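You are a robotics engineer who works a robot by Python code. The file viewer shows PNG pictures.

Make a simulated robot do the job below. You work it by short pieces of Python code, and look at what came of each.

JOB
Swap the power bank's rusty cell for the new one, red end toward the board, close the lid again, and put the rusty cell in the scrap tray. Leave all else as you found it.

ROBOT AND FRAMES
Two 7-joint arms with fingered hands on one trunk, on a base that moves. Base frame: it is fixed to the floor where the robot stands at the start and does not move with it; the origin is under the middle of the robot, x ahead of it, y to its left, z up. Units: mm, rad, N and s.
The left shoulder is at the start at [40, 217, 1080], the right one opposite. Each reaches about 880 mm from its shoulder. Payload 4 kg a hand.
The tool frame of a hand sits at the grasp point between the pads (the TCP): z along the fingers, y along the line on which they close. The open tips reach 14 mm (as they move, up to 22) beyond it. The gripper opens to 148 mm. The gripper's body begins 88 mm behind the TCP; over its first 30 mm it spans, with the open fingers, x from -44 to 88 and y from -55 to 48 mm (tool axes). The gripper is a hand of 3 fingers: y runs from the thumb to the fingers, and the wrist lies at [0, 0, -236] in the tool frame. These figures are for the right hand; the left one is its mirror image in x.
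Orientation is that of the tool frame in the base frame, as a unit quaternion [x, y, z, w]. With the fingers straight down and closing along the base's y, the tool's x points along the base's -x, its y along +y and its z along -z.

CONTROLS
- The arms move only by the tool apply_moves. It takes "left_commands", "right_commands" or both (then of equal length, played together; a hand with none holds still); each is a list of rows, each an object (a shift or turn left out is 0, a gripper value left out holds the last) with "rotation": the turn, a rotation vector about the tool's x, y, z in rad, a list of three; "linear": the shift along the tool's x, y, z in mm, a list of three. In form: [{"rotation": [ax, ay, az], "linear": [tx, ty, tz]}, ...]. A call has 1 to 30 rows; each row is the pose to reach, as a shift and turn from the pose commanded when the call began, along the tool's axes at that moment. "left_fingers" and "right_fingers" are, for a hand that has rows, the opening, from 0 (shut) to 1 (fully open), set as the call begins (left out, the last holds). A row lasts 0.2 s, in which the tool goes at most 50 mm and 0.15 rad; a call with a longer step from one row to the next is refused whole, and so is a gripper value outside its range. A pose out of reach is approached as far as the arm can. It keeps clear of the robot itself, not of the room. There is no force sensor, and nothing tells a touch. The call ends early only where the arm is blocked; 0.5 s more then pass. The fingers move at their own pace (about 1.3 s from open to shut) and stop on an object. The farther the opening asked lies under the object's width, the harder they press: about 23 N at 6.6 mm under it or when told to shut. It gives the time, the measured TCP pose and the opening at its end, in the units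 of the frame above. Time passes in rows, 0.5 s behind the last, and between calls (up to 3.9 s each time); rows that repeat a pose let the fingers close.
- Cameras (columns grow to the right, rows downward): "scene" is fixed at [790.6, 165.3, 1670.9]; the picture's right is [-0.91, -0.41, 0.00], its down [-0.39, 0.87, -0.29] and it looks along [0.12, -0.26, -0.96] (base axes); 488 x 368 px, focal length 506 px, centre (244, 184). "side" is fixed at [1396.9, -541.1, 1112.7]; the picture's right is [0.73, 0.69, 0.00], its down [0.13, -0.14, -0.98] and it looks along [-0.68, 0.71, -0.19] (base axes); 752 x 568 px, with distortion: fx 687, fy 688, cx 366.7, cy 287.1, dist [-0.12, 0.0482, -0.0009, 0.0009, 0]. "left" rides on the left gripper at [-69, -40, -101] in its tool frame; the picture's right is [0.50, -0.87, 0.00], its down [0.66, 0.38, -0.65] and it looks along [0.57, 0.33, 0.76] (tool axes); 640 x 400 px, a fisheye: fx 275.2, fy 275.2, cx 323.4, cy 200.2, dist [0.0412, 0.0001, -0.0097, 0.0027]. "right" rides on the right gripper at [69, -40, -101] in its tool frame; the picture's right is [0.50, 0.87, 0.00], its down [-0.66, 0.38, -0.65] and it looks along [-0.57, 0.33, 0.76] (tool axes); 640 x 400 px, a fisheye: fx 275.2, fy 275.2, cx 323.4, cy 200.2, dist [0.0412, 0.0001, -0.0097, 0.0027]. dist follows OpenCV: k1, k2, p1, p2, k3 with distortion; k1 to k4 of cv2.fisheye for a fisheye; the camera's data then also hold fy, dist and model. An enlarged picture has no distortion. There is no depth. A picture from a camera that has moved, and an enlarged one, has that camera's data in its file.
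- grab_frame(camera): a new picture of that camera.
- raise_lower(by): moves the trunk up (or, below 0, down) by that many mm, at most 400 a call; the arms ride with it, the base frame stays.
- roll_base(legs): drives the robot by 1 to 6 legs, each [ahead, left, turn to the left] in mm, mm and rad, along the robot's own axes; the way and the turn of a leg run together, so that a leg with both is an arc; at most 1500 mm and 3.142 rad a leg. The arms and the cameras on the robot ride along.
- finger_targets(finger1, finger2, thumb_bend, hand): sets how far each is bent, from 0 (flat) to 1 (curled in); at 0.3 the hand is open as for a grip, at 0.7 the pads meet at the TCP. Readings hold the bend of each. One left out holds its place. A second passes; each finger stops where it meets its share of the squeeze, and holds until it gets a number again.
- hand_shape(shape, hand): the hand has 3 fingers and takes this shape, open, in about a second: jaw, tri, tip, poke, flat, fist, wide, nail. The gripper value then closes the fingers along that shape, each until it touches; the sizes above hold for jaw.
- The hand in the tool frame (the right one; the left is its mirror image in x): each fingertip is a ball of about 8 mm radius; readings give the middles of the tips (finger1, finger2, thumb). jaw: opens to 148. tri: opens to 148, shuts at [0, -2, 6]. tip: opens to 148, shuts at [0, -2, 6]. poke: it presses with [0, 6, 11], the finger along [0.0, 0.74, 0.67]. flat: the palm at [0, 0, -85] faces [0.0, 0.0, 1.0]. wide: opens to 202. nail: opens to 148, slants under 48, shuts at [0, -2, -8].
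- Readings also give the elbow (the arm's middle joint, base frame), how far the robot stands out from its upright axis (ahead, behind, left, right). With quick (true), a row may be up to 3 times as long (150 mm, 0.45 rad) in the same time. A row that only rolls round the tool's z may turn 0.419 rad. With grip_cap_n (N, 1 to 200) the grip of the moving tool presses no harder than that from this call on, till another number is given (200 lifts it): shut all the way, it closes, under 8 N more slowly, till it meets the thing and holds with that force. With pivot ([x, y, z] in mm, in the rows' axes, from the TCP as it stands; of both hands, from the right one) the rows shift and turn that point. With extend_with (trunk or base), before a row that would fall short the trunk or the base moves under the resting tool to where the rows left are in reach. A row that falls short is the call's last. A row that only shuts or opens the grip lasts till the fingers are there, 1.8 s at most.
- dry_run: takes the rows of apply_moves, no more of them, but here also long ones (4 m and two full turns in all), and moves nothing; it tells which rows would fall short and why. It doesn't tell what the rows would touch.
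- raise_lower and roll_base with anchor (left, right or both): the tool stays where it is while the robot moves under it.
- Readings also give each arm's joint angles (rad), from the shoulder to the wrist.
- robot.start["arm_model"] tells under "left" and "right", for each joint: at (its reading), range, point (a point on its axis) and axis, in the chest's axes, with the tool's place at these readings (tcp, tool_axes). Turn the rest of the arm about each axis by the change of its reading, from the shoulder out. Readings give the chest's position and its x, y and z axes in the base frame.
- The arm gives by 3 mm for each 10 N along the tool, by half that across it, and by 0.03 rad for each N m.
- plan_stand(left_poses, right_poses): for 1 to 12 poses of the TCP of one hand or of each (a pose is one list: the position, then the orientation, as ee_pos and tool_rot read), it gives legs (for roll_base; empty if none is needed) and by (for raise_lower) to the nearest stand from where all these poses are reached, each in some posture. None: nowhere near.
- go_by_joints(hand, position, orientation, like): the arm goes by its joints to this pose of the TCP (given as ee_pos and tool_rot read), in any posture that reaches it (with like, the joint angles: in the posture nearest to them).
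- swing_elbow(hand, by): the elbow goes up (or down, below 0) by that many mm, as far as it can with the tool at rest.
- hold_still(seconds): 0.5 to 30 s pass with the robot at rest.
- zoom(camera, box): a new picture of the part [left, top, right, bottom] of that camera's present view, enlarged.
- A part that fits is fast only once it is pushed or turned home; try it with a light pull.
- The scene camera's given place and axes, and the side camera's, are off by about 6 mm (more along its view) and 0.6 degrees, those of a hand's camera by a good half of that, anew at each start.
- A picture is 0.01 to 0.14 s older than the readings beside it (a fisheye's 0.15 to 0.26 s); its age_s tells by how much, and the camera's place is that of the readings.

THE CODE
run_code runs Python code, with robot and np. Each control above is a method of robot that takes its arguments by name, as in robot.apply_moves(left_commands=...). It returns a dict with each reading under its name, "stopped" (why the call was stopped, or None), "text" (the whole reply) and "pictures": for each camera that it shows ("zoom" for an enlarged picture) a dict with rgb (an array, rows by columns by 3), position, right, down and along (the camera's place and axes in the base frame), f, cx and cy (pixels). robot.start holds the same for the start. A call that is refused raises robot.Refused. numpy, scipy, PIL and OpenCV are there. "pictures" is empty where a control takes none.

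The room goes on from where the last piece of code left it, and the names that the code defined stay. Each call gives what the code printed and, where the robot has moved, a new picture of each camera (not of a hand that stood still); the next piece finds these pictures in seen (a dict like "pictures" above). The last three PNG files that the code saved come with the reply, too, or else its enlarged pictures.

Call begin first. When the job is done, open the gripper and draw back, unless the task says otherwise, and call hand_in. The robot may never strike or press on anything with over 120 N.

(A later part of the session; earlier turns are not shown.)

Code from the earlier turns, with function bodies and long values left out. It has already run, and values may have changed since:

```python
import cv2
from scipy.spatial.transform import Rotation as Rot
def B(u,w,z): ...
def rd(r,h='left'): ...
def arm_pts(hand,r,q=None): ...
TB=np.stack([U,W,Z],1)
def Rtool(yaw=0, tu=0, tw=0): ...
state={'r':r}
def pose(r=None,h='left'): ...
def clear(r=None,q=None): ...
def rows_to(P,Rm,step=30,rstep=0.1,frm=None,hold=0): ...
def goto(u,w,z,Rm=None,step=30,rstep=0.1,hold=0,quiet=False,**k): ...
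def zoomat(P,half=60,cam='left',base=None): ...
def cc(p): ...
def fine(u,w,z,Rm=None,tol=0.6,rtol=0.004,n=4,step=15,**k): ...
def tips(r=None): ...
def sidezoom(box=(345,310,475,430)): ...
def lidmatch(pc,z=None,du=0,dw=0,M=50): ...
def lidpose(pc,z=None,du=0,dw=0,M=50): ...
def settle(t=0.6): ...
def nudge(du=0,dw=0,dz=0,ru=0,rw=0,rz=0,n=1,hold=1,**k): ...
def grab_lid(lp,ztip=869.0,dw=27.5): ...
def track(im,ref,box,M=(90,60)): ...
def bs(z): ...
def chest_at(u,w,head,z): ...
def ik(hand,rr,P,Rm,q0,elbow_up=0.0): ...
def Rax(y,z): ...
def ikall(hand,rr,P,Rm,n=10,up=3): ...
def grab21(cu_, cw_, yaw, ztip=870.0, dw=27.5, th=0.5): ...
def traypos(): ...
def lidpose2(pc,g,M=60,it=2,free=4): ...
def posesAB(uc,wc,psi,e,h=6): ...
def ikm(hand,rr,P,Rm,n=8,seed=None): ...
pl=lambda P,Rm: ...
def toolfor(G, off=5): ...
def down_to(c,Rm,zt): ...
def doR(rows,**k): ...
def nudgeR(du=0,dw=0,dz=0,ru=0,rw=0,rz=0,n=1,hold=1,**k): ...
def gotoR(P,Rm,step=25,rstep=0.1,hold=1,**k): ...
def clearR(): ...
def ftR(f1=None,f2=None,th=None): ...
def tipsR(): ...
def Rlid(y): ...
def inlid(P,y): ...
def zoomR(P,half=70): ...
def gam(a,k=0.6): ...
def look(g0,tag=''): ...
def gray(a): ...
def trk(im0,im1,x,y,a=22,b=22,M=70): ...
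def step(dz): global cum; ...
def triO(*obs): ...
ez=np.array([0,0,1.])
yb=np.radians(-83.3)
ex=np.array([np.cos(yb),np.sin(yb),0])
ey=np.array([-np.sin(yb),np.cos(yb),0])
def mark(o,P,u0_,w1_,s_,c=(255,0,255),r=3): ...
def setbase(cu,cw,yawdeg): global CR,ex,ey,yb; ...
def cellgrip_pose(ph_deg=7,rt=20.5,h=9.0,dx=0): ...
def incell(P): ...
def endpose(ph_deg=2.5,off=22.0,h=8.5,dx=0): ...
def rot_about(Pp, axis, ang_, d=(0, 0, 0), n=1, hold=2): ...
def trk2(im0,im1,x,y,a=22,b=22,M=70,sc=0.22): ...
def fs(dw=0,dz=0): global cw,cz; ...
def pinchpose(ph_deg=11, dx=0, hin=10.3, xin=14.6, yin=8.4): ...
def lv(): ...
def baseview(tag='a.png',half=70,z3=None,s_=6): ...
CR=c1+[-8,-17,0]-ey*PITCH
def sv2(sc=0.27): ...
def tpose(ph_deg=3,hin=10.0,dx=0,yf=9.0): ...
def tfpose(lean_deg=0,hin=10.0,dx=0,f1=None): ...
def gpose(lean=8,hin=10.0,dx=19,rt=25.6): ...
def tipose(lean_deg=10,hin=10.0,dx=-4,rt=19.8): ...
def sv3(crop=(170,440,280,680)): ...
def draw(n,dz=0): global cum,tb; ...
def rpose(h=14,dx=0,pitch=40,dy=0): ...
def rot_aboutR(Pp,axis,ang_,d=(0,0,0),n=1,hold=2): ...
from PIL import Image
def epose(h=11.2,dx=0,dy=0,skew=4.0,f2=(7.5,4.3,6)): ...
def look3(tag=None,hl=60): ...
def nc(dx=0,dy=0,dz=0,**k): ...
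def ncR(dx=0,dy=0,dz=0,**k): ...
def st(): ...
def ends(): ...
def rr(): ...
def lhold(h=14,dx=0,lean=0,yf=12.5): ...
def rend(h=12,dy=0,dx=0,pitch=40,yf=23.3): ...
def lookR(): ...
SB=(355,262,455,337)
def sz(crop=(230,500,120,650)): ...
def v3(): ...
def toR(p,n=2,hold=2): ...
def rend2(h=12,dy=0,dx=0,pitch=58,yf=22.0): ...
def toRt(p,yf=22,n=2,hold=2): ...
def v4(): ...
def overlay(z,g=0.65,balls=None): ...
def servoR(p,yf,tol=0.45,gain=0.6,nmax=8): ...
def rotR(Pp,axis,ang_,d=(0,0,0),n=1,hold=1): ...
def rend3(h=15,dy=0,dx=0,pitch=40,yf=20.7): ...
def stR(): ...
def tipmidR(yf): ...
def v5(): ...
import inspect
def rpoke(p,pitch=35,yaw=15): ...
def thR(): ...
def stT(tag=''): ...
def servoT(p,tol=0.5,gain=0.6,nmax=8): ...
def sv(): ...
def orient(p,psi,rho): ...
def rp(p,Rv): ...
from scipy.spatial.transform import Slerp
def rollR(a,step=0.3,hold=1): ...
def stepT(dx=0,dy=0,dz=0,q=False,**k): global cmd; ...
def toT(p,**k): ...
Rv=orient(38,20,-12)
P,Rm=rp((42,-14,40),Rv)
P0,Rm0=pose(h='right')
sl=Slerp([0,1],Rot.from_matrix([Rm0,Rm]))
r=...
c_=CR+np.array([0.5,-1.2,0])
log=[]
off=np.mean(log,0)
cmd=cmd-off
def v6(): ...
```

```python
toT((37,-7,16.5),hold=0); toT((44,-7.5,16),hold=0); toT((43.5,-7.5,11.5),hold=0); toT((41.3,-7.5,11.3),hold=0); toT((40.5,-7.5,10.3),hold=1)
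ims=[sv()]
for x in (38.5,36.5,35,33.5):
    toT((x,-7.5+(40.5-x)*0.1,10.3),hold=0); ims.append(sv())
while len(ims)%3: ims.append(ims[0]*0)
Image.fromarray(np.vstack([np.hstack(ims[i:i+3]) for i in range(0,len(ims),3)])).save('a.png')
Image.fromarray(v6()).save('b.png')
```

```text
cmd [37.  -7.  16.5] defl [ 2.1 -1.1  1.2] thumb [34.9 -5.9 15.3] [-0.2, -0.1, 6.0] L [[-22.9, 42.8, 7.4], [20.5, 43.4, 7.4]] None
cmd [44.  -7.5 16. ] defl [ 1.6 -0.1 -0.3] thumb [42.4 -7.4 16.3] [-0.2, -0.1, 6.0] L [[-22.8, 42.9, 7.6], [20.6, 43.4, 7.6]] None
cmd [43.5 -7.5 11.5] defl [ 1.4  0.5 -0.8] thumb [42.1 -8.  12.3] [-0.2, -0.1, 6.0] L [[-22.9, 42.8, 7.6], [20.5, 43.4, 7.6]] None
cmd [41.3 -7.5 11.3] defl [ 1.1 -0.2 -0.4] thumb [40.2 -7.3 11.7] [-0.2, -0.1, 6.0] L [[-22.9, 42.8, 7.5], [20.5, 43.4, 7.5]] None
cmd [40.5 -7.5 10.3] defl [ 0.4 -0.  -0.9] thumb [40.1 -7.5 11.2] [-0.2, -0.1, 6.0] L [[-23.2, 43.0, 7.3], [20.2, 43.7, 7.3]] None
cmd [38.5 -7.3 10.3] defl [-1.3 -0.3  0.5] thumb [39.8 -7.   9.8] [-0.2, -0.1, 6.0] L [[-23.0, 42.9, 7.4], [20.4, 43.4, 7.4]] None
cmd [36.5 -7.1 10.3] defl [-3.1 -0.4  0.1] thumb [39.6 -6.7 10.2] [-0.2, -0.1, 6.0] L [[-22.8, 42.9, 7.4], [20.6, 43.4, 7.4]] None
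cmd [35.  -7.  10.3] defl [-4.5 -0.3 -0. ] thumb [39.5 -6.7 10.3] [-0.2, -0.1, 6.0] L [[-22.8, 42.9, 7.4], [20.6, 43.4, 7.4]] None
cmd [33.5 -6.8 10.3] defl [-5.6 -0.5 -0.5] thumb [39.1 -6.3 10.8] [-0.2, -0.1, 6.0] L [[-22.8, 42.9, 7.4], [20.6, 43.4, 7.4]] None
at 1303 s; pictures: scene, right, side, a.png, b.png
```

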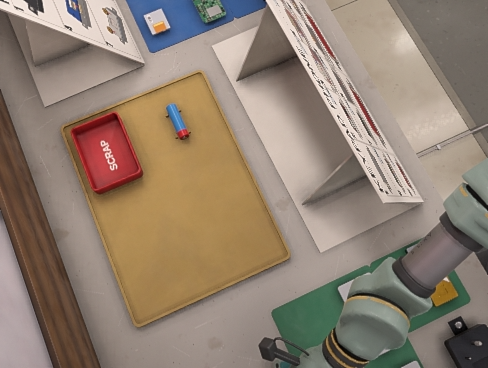

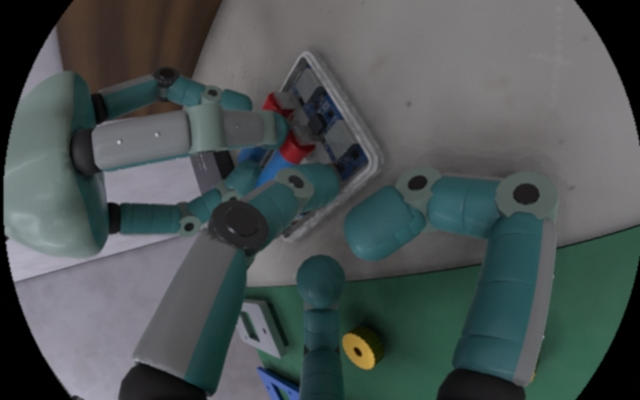

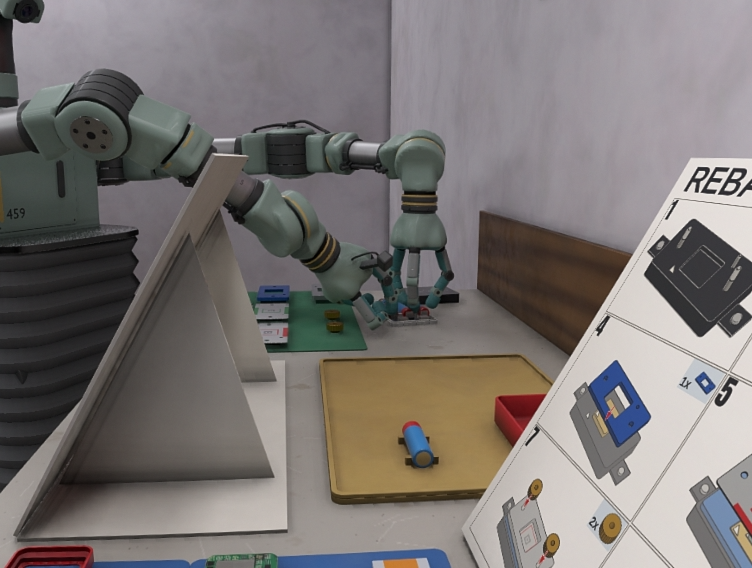

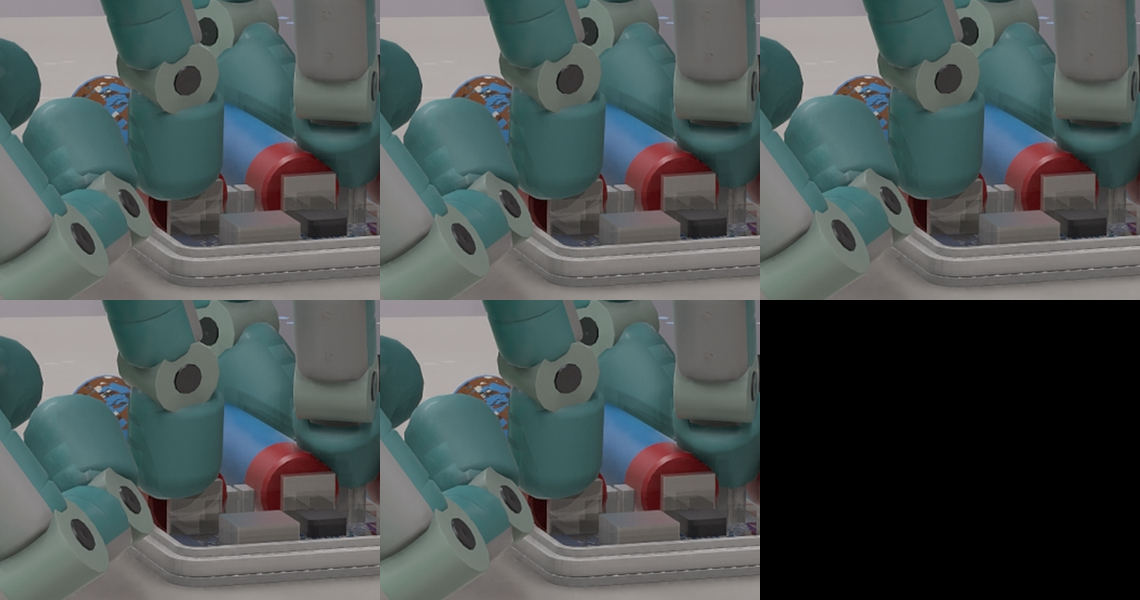

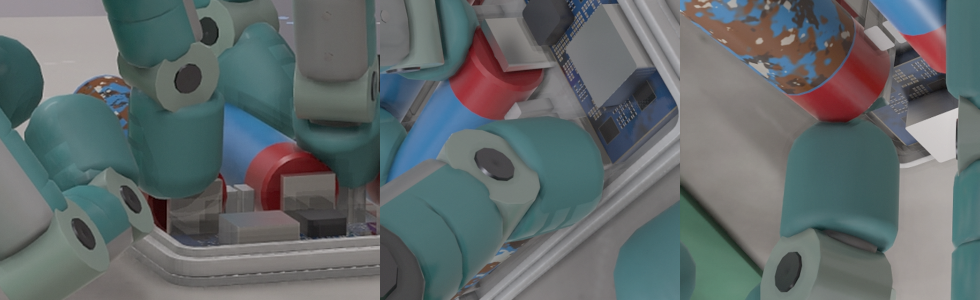

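```python
def lv(): return cv2.resize(gam(cc(zoomat(B(*(CR+ex*25+ez*8)),36))['rgb'],0.7),(300,300))
ims=[np.vstack([sv()[:,:300],lv()])]
for i in range(7):
    stepT(-0.25,-0.2,1.0,hold=0); ims.append(np.vstack([sv()[:,:300],lv()]))
    d=cmd-thR()
    if d[0]>-2 or (i>2 and d[2]<0.3): break
while len(ims)%4: ims.append(ims[0]*0)
Image.fromarray(np.vstack([np.hstack(ims[i:i+4]) for i in range(0,len(ims),4)])).save('a.png')
```

```text
cmd [33.2 -7.  11.3] defl [-5.4 -0.7  1.5] thumb [38.6 -6.3  9.8] [-0.3, 1.0, 6.6] L [[-23.0, 43.1, 7.5], [20.4, 43.5, 7.5]] None
cmd [33.  -7.2 12.3] defl [-3.2  0.1 -0.4] thumb [36.2 -7.3 12.7] [-0.2, 0.8, 5.4] L [[-23.7, 42.3, 8.6], [18.4, 41.5, 9.7]] None
cmd [32.8 -7.4 13.3] defl [-3.5 -0.1  0.6] thumb [36.2 -7.3 12.7] [-0.2, 0.8, 5.4] L [[-23.7, 42.3, 8.7], [18.4, 41.5, 9.6]] None
cmd [32.5 -7.6 14.3] defl [-4.   0.   2.1] thumb [36.5 -7.6 12.2] [0.1, 1.4, 6.0] L [[-23.5, 42.1, 8.7], [18.6, 41.3, 9.6]] None
cmd [32.2 -7.8 15.3] defl [-4.5 -0.2  4.1] thumb [36.8 -7.6 11.2] [0.1, 1.4, 6.0] L [[-23.8, 42.3, 8.7], [18.3, 41.4, 9.6]] None
cmd [32.  -8.  16.3] defl [-5.7 -0.5  1.3] thumb [37.7 -7.5 15. ] [0.1, -0.5, 4.6] L [[-23.8, 42.2, 8.7], [18.3, 41.3, 9.6]] None
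cmd [31.8 -8.2 17.3] defl [-4.2 -1.8  0. ] thumb [36.  -6.4 17.3] [-0.6, -1.4, 6.3] L [[-23.8, 42.2, 8.4], [18.8, 42.2, 9.1]] None
at 1308 s; pictures: scene, right, side, a.png
```

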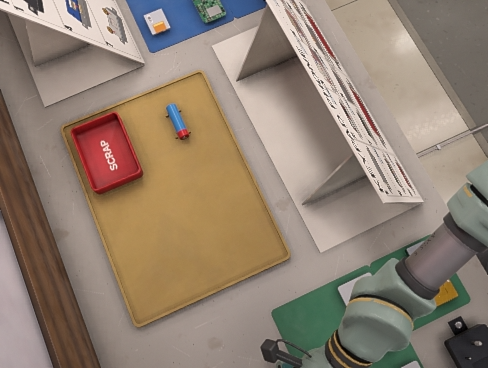

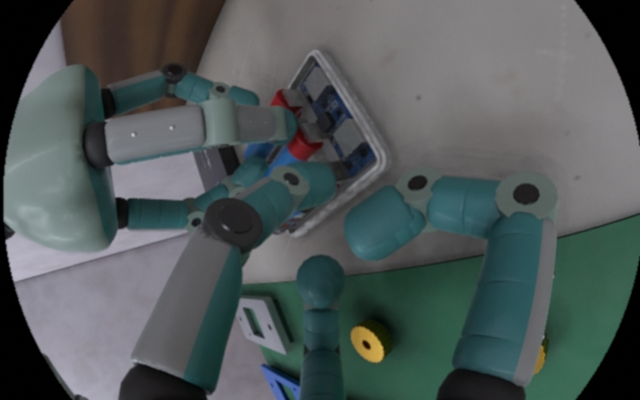

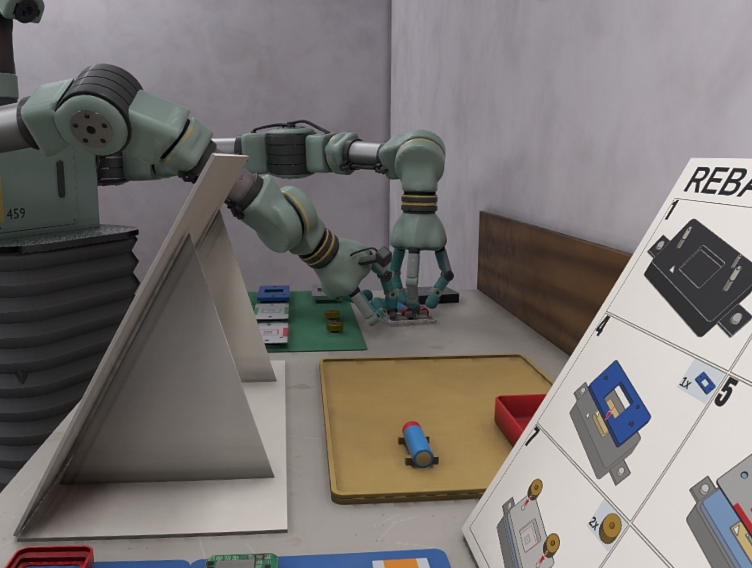

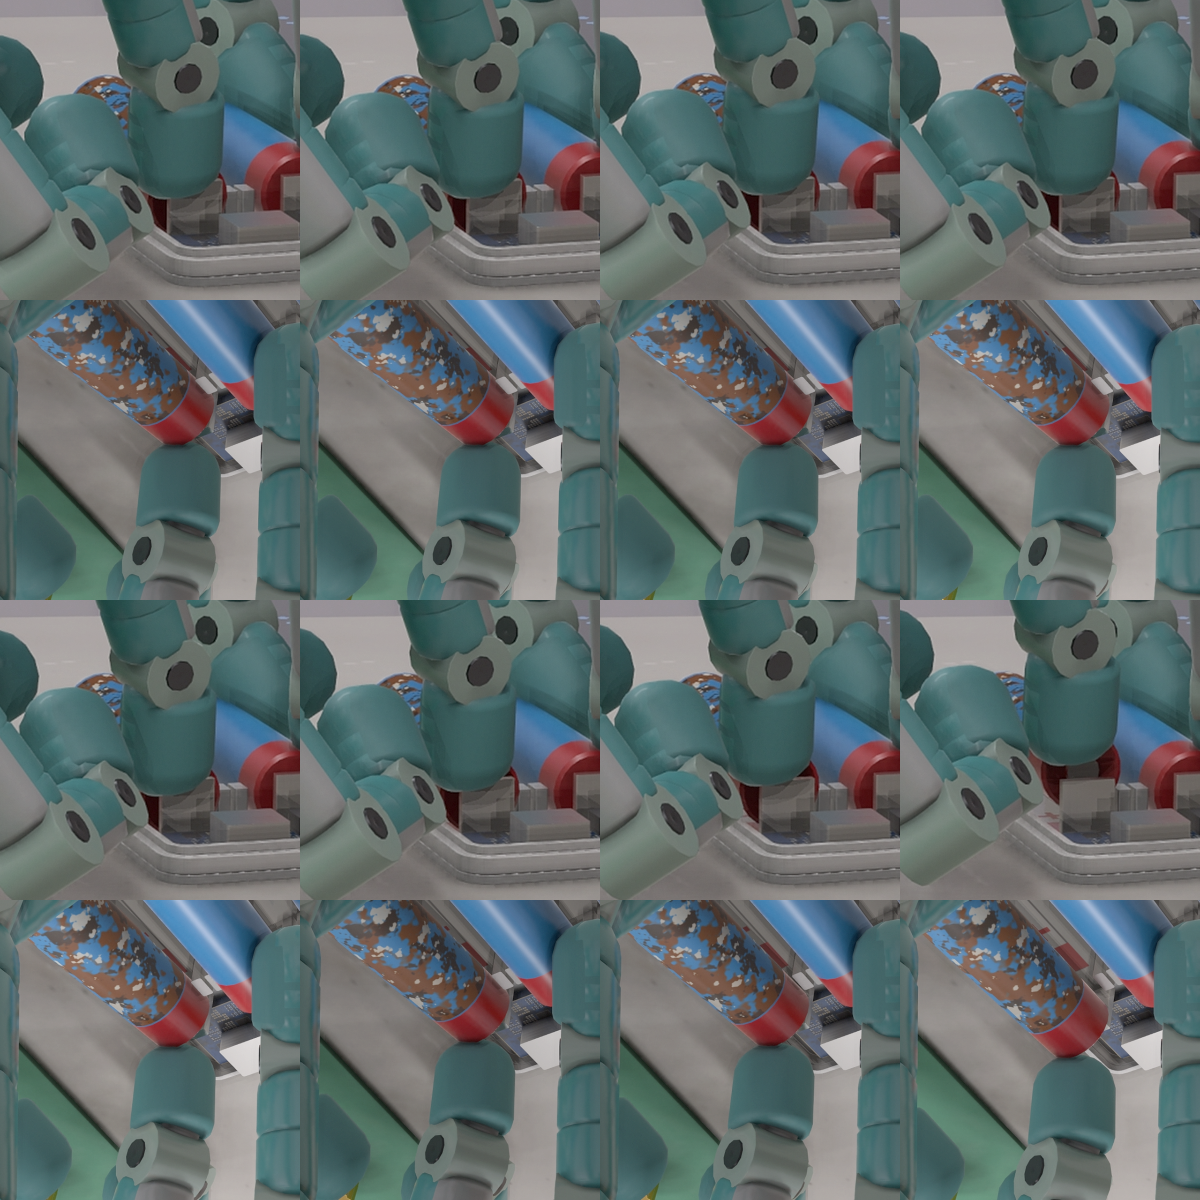

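```python
ims=[np.vstack([sv()[:,:300],lv()])]
for d_ in [(0.7,0.3,0.5),(0.5,0.2,1.5),(0.2,0,2)]:
    stepT(*d_,hold=0); ims.append(np.vstack([sv()[:,:300],lv()]))
Image.fromarray(np.hstack(ims)).save('a.png')
z3=cc(zoomat(B(*(CR+ey*10+[0,0,3])),80)); Image.fromarray(gam(z3['rgb'],0.7)).save('b.png')
```

```text
cmd [32.4 -7.9 17.8] defl [-3.8 -0.8  1.5] thumb [36.2 -7.1 16.3] [-0.4, 0.1, 6.8] L [[-23.8, 42.2, 8.4], [18.8, 42.2, 9.1]] None
cmd [33.  -7.7 19.3] defl [-2.7 -0.3 -0.3] thumb [35.7 -7.4 19.6] [-0.5, -0.8, 5.9] L [[-24.0, 42.2, 8.5], [18.6, 42.2, 9.2]] None
cmd [33.2 -7.7 21.3] defl [-2.9 -0.1 -0.9] thumb [36.1 -7.6 22.2] [-0.1, 0.3, 6.1] L [[-23.5, 42.3, 8.7], [19.1, 41.8, 8.4]] None
at 1310 s; pictures: scene, right, side, a.png, b.png
```

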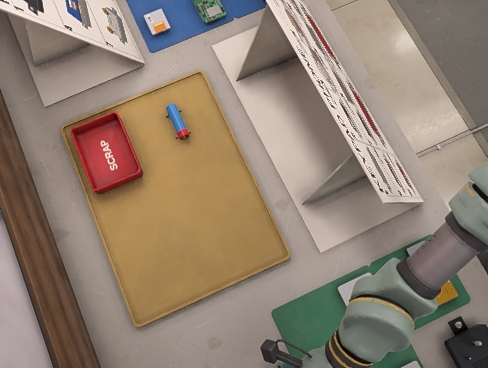

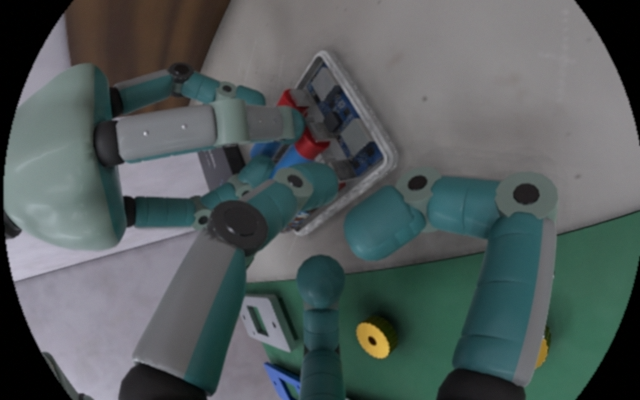

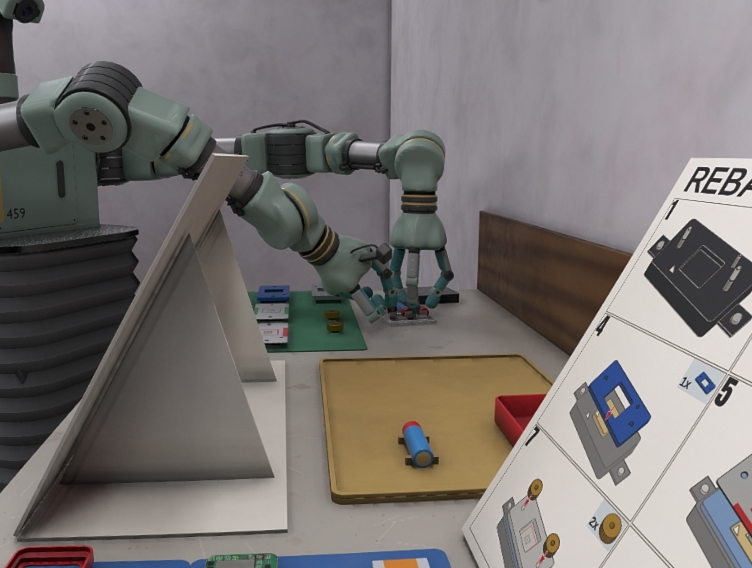

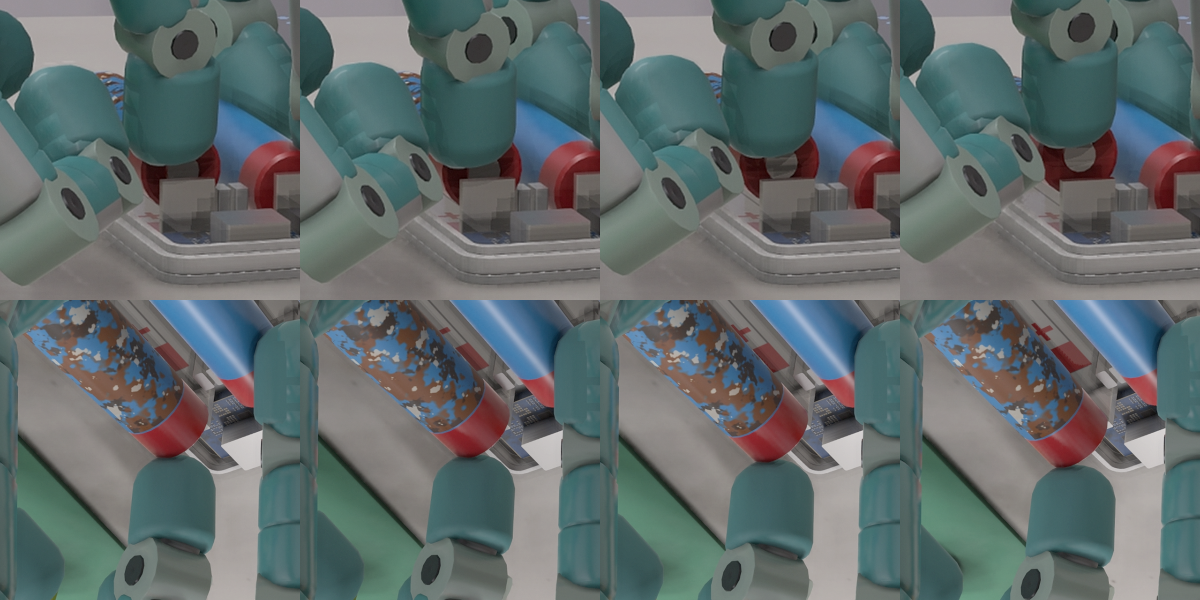

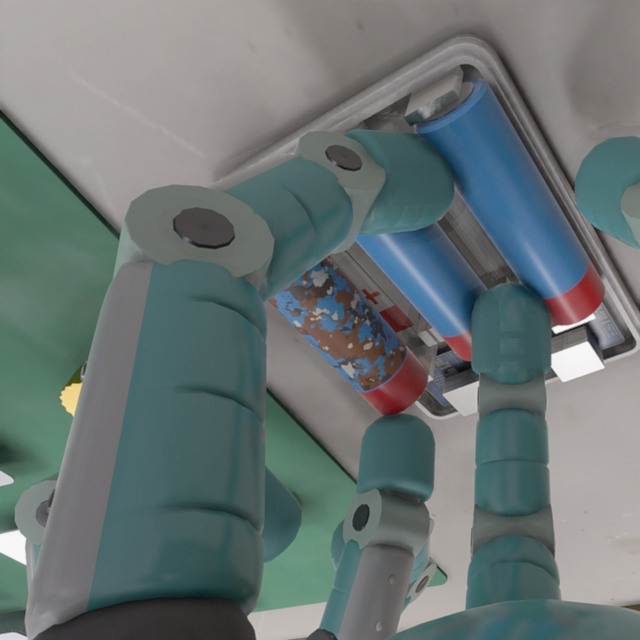

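```python
ims=[]
for d_ in [(0.3,0,-2.5),(1.5,0,0),(1.5,0,0),(2,0,0)]:
    stepT(*d_,hold=0); ims.append(np.vstack([sv()[:,:300],lv()]))
Image.fromarray(np.hstack(ims)).save('a.png')
toT((44,-8,22),hold=0); toT((42,-14,45),n=2,hold=1)
Image.fromarray(gam(sidezoom(SB)['rgb'],0.8)).save('b.png')
z3=baseview('c.png',half=100)
```

```text
cmd [33.4 -7.7 18.8] defl [-3.7  0.6  1. ] thumb [37.1 -8.3 17.8] [-0.1, 0.3, 6.1] L [[-24.1, 42.2, 8.6], [18.2, 41.6, 9.0]] None
cmd [35.  -7.7 18.8] defl [-0.6 -0.6  1.1] thumb [35.5 -7.1 17.7] [0.6, 1.7, 6.3] L [[-24.2, 42.4, 8.6], [19.7, 42.2, 8.6]] None
cmd [36.4 -7.7 18.8] defl [-0.5 -1.4 -1.1] thumb [37.  -6.3 19.9] [0.3, -1.2, 6.0] L [[-24.0, 42.3, 8.2], [19.9, 42.0, 8.3]] None
cmd [38.4 -7.7 18.8] defl [ 2.  -0.6  0.4] thumb [36.4 -7.1 18.4] [-0.3, 0.3, 6.6] L [[-23.8, 42.4, 8.6], [18.6, 41.5, 9.1]] None
cmd [44. -8. 22.] defl [-0.5 -1.6  0.1] thumb [44.5 -6.4 21.9] [-0.3, 0.3, 6.6] L [[-23.5, 42.4, 8.3], [18.9, 41.4, 8.8]] None
cmd [ 42. -14.  45.] defl [-0.4  1.   1.3] thumb [ 42.4 -15.   43.7] [-0.3, 0.3, 6.6] L [[-23.6, 42.3, 8.3], [18.8, 41.4, 8.8]] None
at 1316 s; pictures: scene, right, side, a.png, b.png, c.png
```

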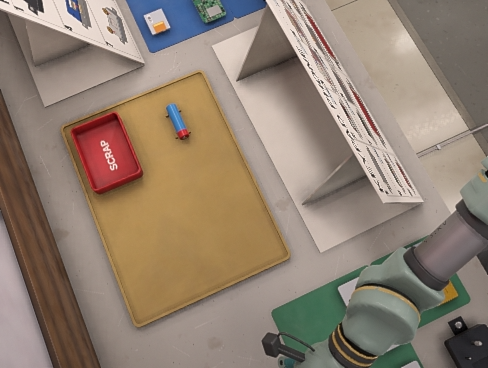

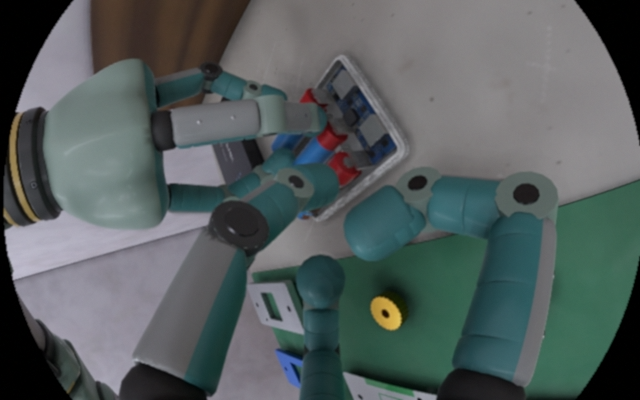

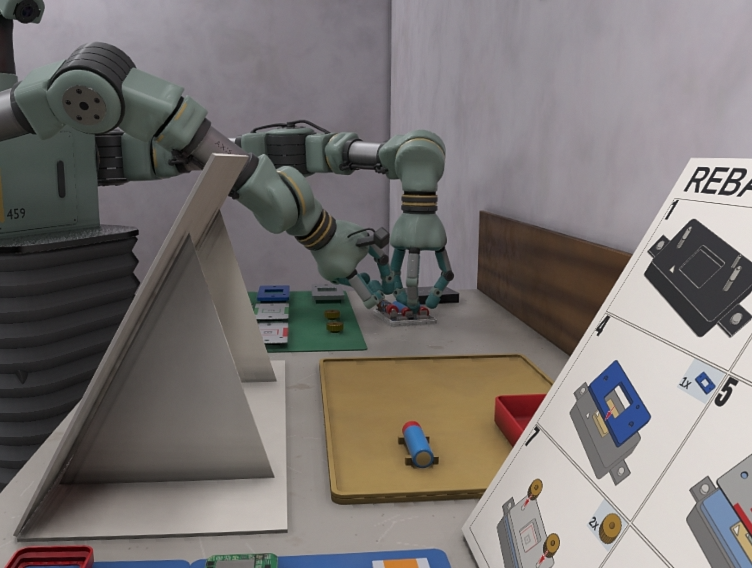

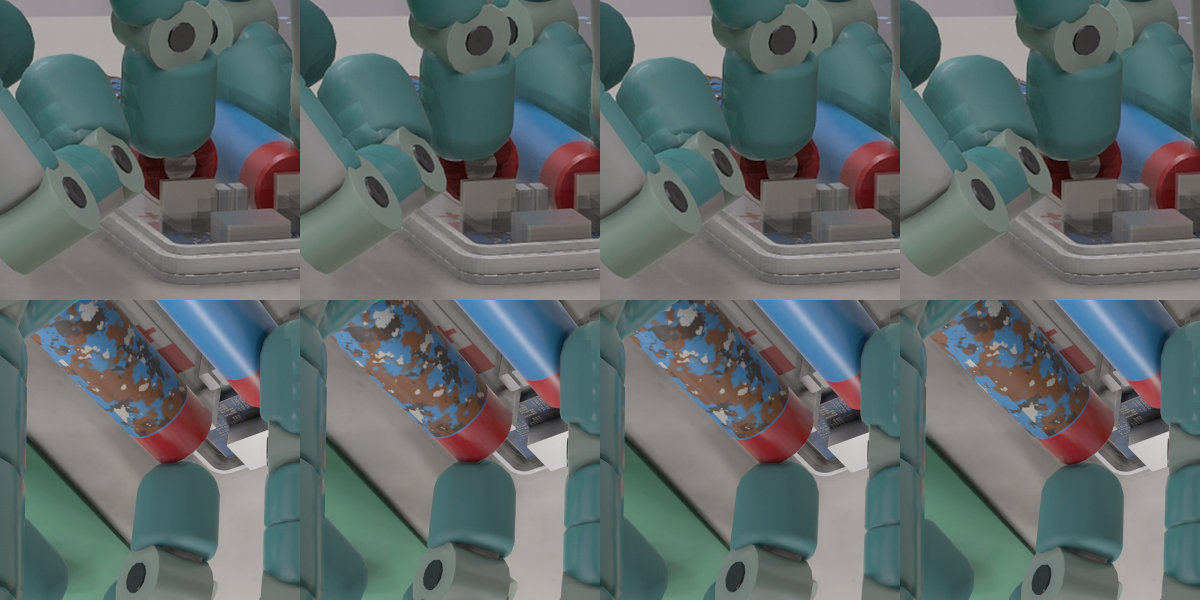

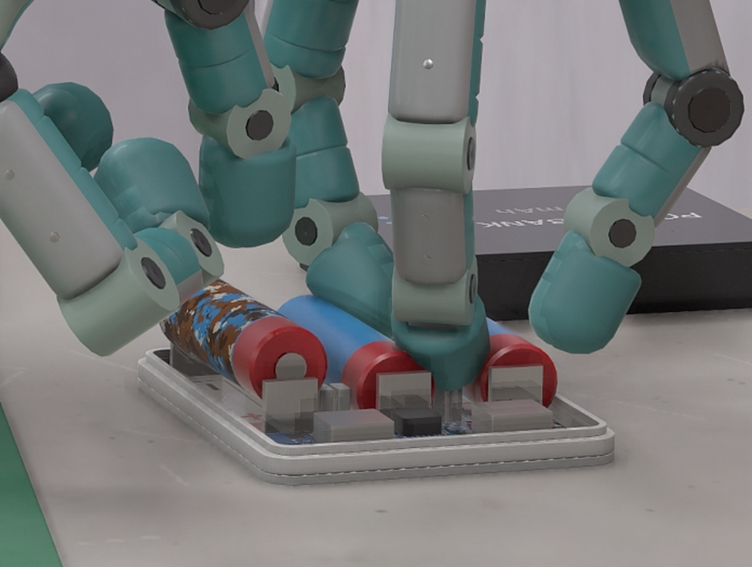

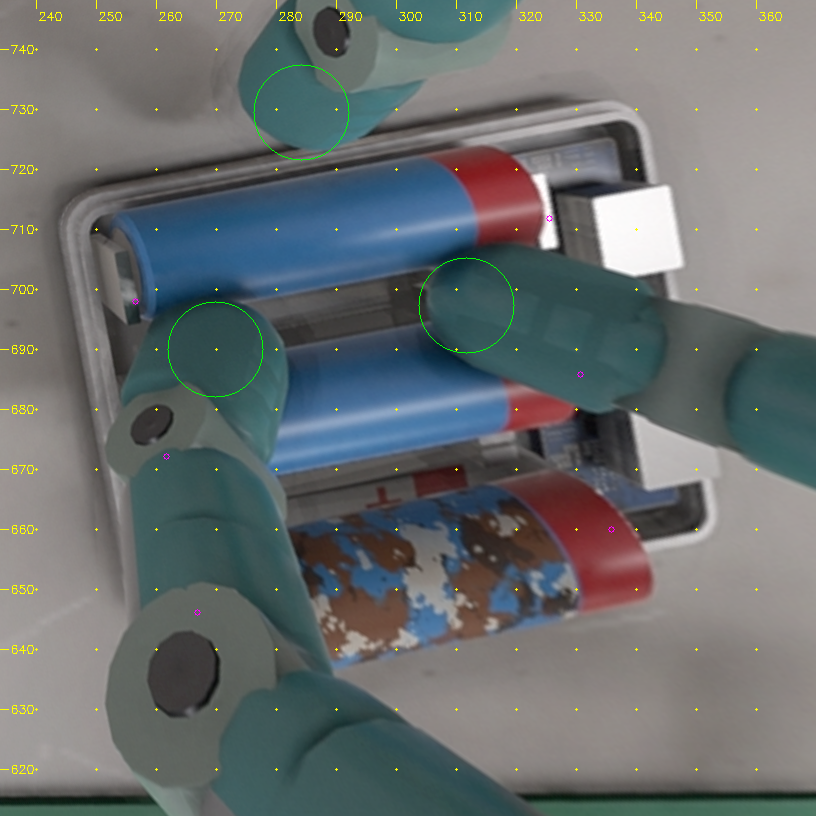

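```python
P,Rm=rp((20,-75,80),orient(38,5,0)); gotoR(P,Rm,step=15,rstep=0.08)
r=nc(0,0,8,n=4,hold=0); r=nc(0,0,14,n=3,hold=0); st()
r=nc(0,-20,30,n=3,hold=1); st()
z3=baseview(half=100)
Image.fromarray(gam(sidezoom(SB)['rgb'],0.8)).save('b.png')
```

```text
t 1321.2 stopped None | robot [151.9, -133.8, 0.311] uw [202.42  -0.97] trunk [-284.0, 222.0]
right tcp uwz [335.28 580.71 943.4 ] y [0.165, -0.592, -0.788] z [-0.223, 0.756, -0.615] grip 0.0 elbow [ 515.25  232.78 1263.8 ] q [2.063, -0.136, -2.334, 1.623, 0.688, -0.424, -1.093]
clearR [271, 156, 164]
   [0.61, 0.61, 0.61] [[-21.7, 12.8, 5.6], [21.9, 11.9, 6.4], [0.1, -24.2, 5.9]] [[-24.7, 43.2, 20.4], [18.9, 44.2, 19.7], [-3.0, 80.3, 20.0]] tcp [-3.0, 56.1, 26.0]
   [0.61, 0.61, 0.61] [[-21.7, 12.8, 5.6], [21.9, 11.9, 6.4], [0.1, -24.2, 5.9]] [[-24.6, 22.8, 51.4], [19.0, 23.8, 50.7], [-2.9, 59.8, 51.0]] tcp [-2.9, 35.6, 57.0]
at 1325 s; pictures: scene, right, left, side, a.png, b.png
```

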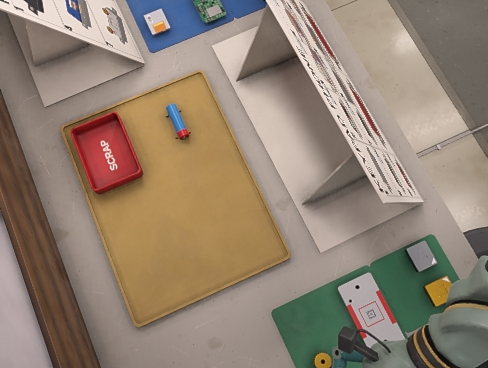

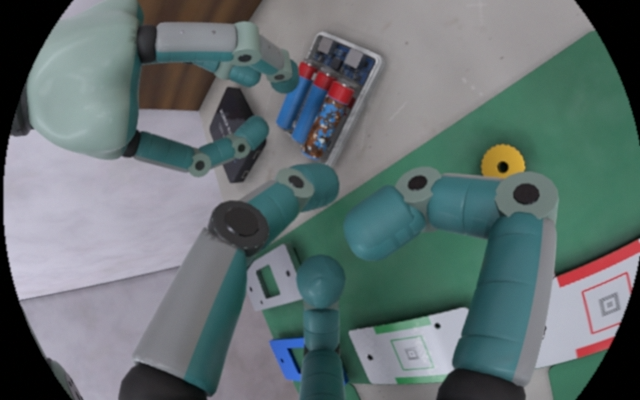

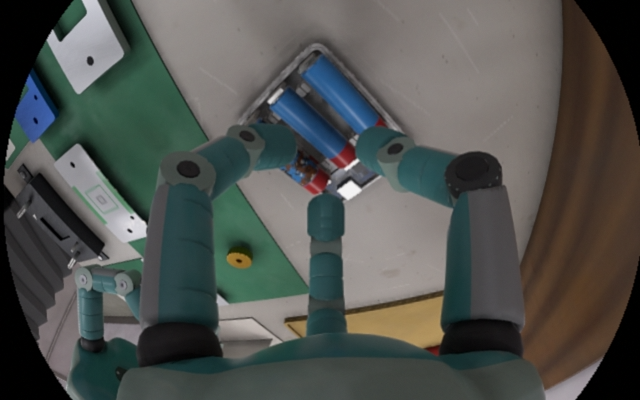

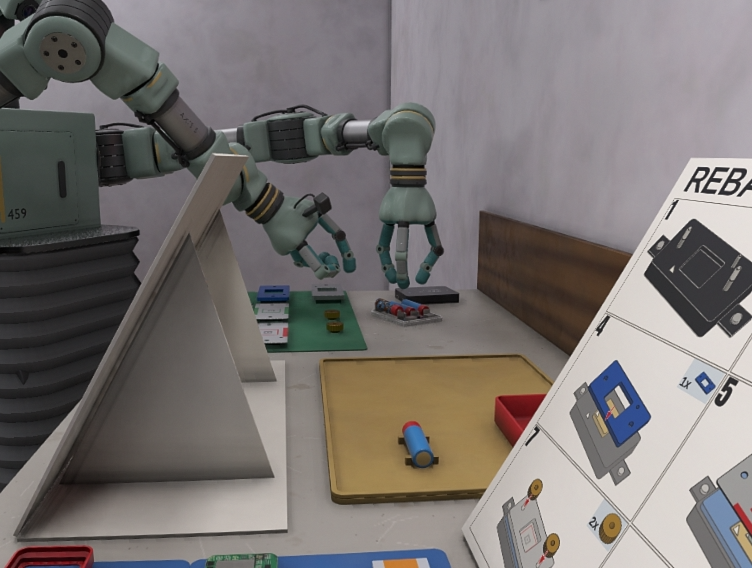

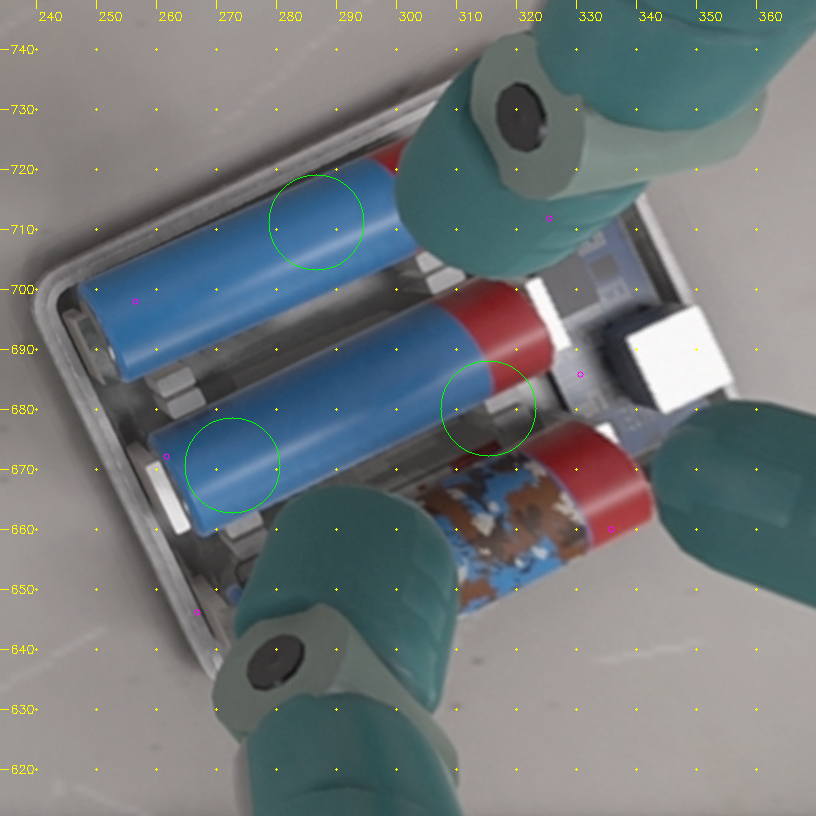

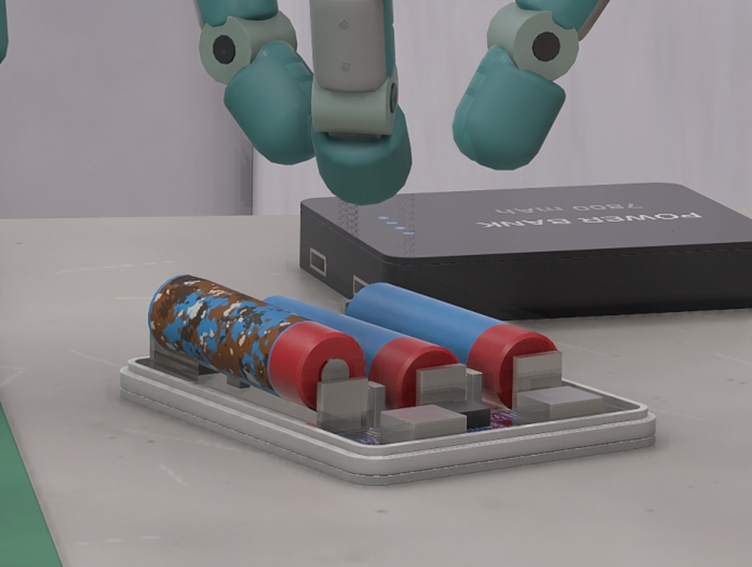

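```python
setbase(305.1,656.9,25.6); E=np.stack([ex,ey,ez])
print({k:robot.start[k] for k in ['right_ee_pos','right_tool_rot','right_joint angles','right_elbow','left_ee_pos','left_tool_rot','left_joint angles','chest position','stands out','trunk travel left (down, up)']})
r=state['r']; print({k:r[k] for k in ['right_ee_pos','right_joint angles','right_elbow','chest position','robot x, y, heading']})
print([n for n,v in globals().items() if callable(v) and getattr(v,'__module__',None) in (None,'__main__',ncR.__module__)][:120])
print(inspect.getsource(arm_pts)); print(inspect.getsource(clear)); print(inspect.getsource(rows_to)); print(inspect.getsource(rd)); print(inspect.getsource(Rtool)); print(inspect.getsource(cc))
```

```text
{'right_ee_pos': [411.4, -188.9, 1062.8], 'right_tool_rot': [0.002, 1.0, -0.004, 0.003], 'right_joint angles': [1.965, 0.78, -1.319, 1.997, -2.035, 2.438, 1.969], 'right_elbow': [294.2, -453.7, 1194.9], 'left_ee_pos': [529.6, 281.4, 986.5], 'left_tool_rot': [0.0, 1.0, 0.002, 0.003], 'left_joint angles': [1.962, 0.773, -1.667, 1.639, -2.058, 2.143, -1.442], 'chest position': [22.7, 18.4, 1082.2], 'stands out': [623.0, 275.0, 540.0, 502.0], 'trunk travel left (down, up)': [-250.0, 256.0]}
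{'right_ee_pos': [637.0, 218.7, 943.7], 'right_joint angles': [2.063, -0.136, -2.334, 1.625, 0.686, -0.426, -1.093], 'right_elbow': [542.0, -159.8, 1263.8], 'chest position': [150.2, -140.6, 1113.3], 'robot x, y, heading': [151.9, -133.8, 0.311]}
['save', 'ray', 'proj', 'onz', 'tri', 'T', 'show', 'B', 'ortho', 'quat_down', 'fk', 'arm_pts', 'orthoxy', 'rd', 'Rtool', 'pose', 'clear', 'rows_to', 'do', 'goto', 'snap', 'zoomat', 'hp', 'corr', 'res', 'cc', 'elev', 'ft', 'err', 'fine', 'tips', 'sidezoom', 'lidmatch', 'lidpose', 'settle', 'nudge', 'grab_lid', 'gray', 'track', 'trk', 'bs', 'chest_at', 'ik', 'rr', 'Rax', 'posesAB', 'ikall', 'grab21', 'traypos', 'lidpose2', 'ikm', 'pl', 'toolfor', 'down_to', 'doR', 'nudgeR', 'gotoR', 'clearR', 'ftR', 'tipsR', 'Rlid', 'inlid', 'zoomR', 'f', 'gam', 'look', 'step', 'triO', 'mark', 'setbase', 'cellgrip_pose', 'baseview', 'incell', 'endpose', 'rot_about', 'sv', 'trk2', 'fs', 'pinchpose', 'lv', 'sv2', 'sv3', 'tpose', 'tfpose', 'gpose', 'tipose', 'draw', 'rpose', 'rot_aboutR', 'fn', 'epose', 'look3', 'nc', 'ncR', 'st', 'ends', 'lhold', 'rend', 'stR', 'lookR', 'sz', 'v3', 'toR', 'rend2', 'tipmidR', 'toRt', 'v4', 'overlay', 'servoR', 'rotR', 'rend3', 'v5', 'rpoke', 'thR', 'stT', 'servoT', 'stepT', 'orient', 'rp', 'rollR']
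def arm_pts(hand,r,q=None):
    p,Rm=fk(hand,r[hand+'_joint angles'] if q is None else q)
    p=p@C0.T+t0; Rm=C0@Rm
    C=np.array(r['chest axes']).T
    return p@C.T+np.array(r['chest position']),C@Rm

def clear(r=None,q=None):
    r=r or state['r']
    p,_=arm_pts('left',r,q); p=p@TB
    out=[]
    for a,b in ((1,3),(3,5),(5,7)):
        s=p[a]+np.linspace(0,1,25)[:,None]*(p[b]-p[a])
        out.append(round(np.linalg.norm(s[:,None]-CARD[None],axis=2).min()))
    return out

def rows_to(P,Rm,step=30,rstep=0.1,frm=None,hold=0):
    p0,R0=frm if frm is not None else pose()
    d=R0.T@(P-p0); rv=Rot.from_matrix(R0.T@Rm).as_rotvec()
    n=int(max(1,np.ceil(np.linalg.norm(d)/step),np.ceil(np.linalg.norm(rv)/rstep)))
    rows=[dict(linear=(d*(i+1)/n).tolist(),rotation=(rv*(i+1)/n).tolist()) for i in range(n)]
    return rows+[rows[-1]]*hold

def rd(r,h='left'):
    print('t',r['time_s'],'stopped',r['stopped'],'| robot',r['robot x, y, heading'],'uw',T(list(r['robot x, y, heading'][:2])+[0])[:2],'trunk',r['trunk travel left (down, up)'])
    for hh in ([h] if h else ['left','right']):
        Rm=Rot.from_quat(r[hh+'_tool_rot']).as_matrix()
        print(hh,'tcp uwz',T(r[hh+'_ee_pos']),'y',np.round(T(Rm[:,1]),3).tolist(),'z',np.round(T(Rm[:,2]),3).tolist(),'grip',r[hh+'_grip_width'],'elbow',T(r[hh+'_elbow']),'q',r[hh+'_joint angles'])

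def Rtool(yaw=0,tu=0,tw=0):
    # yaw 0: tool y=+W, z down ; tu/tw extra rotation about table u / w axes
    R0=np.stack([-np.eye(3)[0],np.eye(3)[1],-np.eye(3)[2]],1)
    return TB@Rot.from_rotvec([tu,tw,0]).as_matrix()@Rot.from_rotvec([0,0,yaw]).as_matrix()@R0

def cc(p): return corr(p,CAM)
at 1325 s; pictures: none, as the robot has not moved
```

```python
P0,Rm0=pose(h='right'); Rv=TB.T@Rm0
Rv2=Rot.from_rotvec([-0.25,0,0]).as_matrix()@Rv
P=B(390,440,1040); rows=rows_to(P,TB@Rv2,25,0.08,frm=pose(h='right'),hold=1); t_=robot.dry_run(right_commands=rows)['text']; print(t_[:200])
if t_.startswith('every'): gotoR(P,TB@Rv2,step=25,rstep=0.08)
def cellgrip(h=6,lean=10,up=0,r_=24.0,dx=0):
    # thumb tip in the groove at (15.6, h+7.2), tool y toward -ey, hand leaning to the near side
    R0=Rot.from_rotvec(ex*np.radians(lean)).as_matrix()@TB.T@Rtool(yb+np.pi)
    return CR+ex*dx+ey*15.8+ez*(h+7.4+up)-R0@np.array([0,-r_,6]), TB@R0
Pt,Rm=cellgrip(up=25); print(np.round(E@TB.T@Rm,2))
goto(*Pt,Rm,step=12,rstep=0.08,hold=2,left_fingers=0.22); st()
z3=baseview(half=100)
```

```text
every row is in reach
right fingertips at the last pose, as now bent (base frame): [[585.0, 41.0, 1060.0], [555.0, 56.0, 1063.0], [582.0, 77.0, 1037.0]]
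t 1332.6 stopped None | robot [151.9, -133.8, 0.311] uw [202.42  -0.97] trunk [-284.0, 222.0]
right tcp uwz [ 386.6   437.31 1041.8 ] y [0.169, -0.767, -0.619] z [-0.218, 0.583, -0.783] grip 0.0 elbow [ 480.7   108.55 1423.6 ] q [2.634, -0.052, -2.557, 2.011, 0.45, 0.07, -0.799]
clearR [466, 221, 151]
[[ 1.   -0.    0.  ]
 [ 0.   -0.98  0.17]
 [ 0.   -0.17 -0.98]]
t 1334.0 stopped None | robot [151.9, -133.8, 0.311] uw [202.42  -0.97] trunk [-284.0, 222.0]
left tcp uwz [309.73 648.79 899.5 ] y [0.43, -0.885, -0.178] z [-0.072, 0.163, -0.984] grip 32.9 elbow [  64.25  505.78 1140.6 ] q [1.667, 0.548, -1.696, 1.295, -2.239, 1.871, 1.145]
clear [482, 271, 271]
   [0.61, 0.61, 0.61] [[-21.7, 12.8, 5.6], [21.9, 11.9, 6.4], [0.1, -24.2, 5.9]] [[-20.9, -21.0, 30.6], [22.7, -19.8, 30.2], [0.7, 15.6, 37.0]] tcp [0.7, -9.3, 38.5]
at 1334 s; pictures: scene, right, left, side, a.png
```

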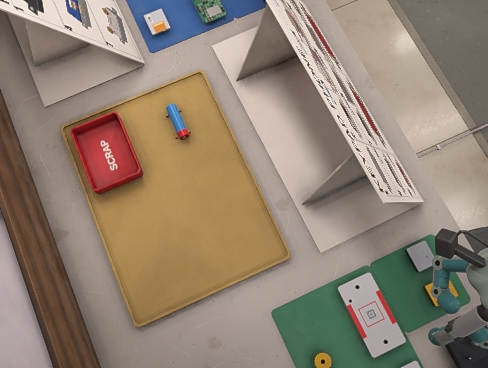

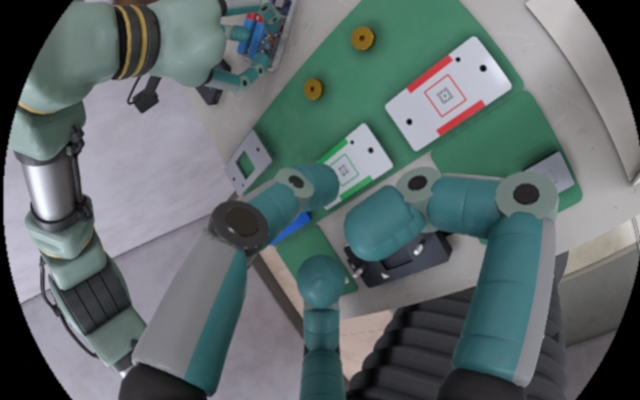

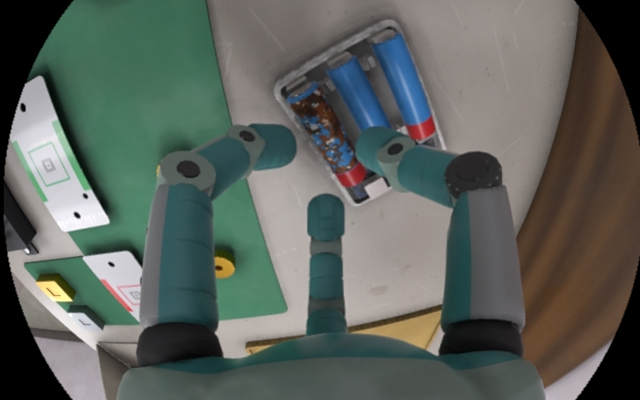

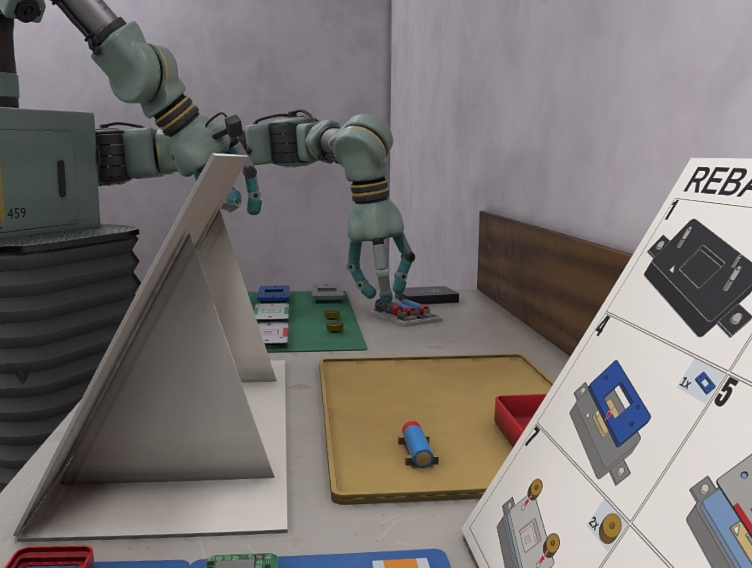

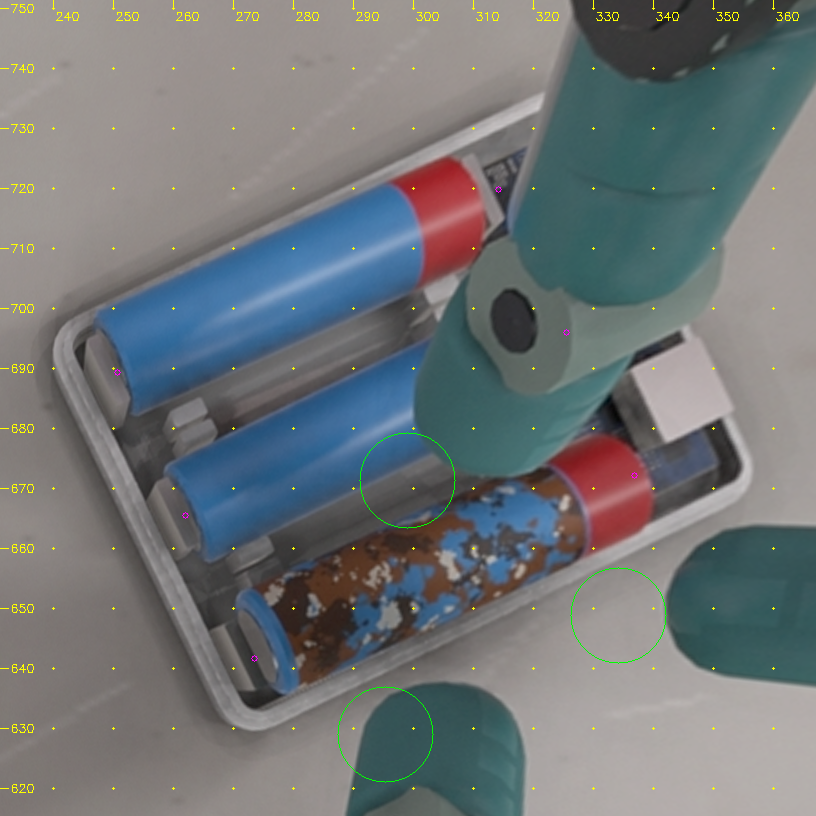

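```python
setbase(303.1,656.6,25.6); E=np.stack([ex,ey,ez])
r=nc(-2,0.6,-16,n=3,hold=1); st()
r=nc(0,0,-7,n=3,hold=1); st()
z3=cc(zoomat(B(*(CR+ez*6)),70)); Image.fromarray(gam(z3['rgb'],0.7)).save('a.png')
Image.fromarray(gam(sidezoom(SB)['rgb'],0.8)).save('b.png')
```

```text
[0.61, 0.61, 0.61] [[-21.7, 12.8, 5.6], [21.9, 11.9, 6.4], [0.1, -24.2, 5.9]] [[-22.0, -19.8, 16.0], [21.6, -18.7, 15.6], [-0.3, 16.7, 22.4]] tcp [-0.4, -8.1, 23.9]
   [0.61, 0.61, 0.61] [[-21.7, 12.8, 5.6], [21.9, 11.9, 6.4], [0.1, -24.2, 5.9]] [[-20.1, -20.5, 9.3], [23.5, -19.4, 8.9], [1.5, 16.0, 15.7]] tcp [1.5, -8.9, 17.2]
at 1340 s; pictures: scene, left, side, a.png, b.png
```

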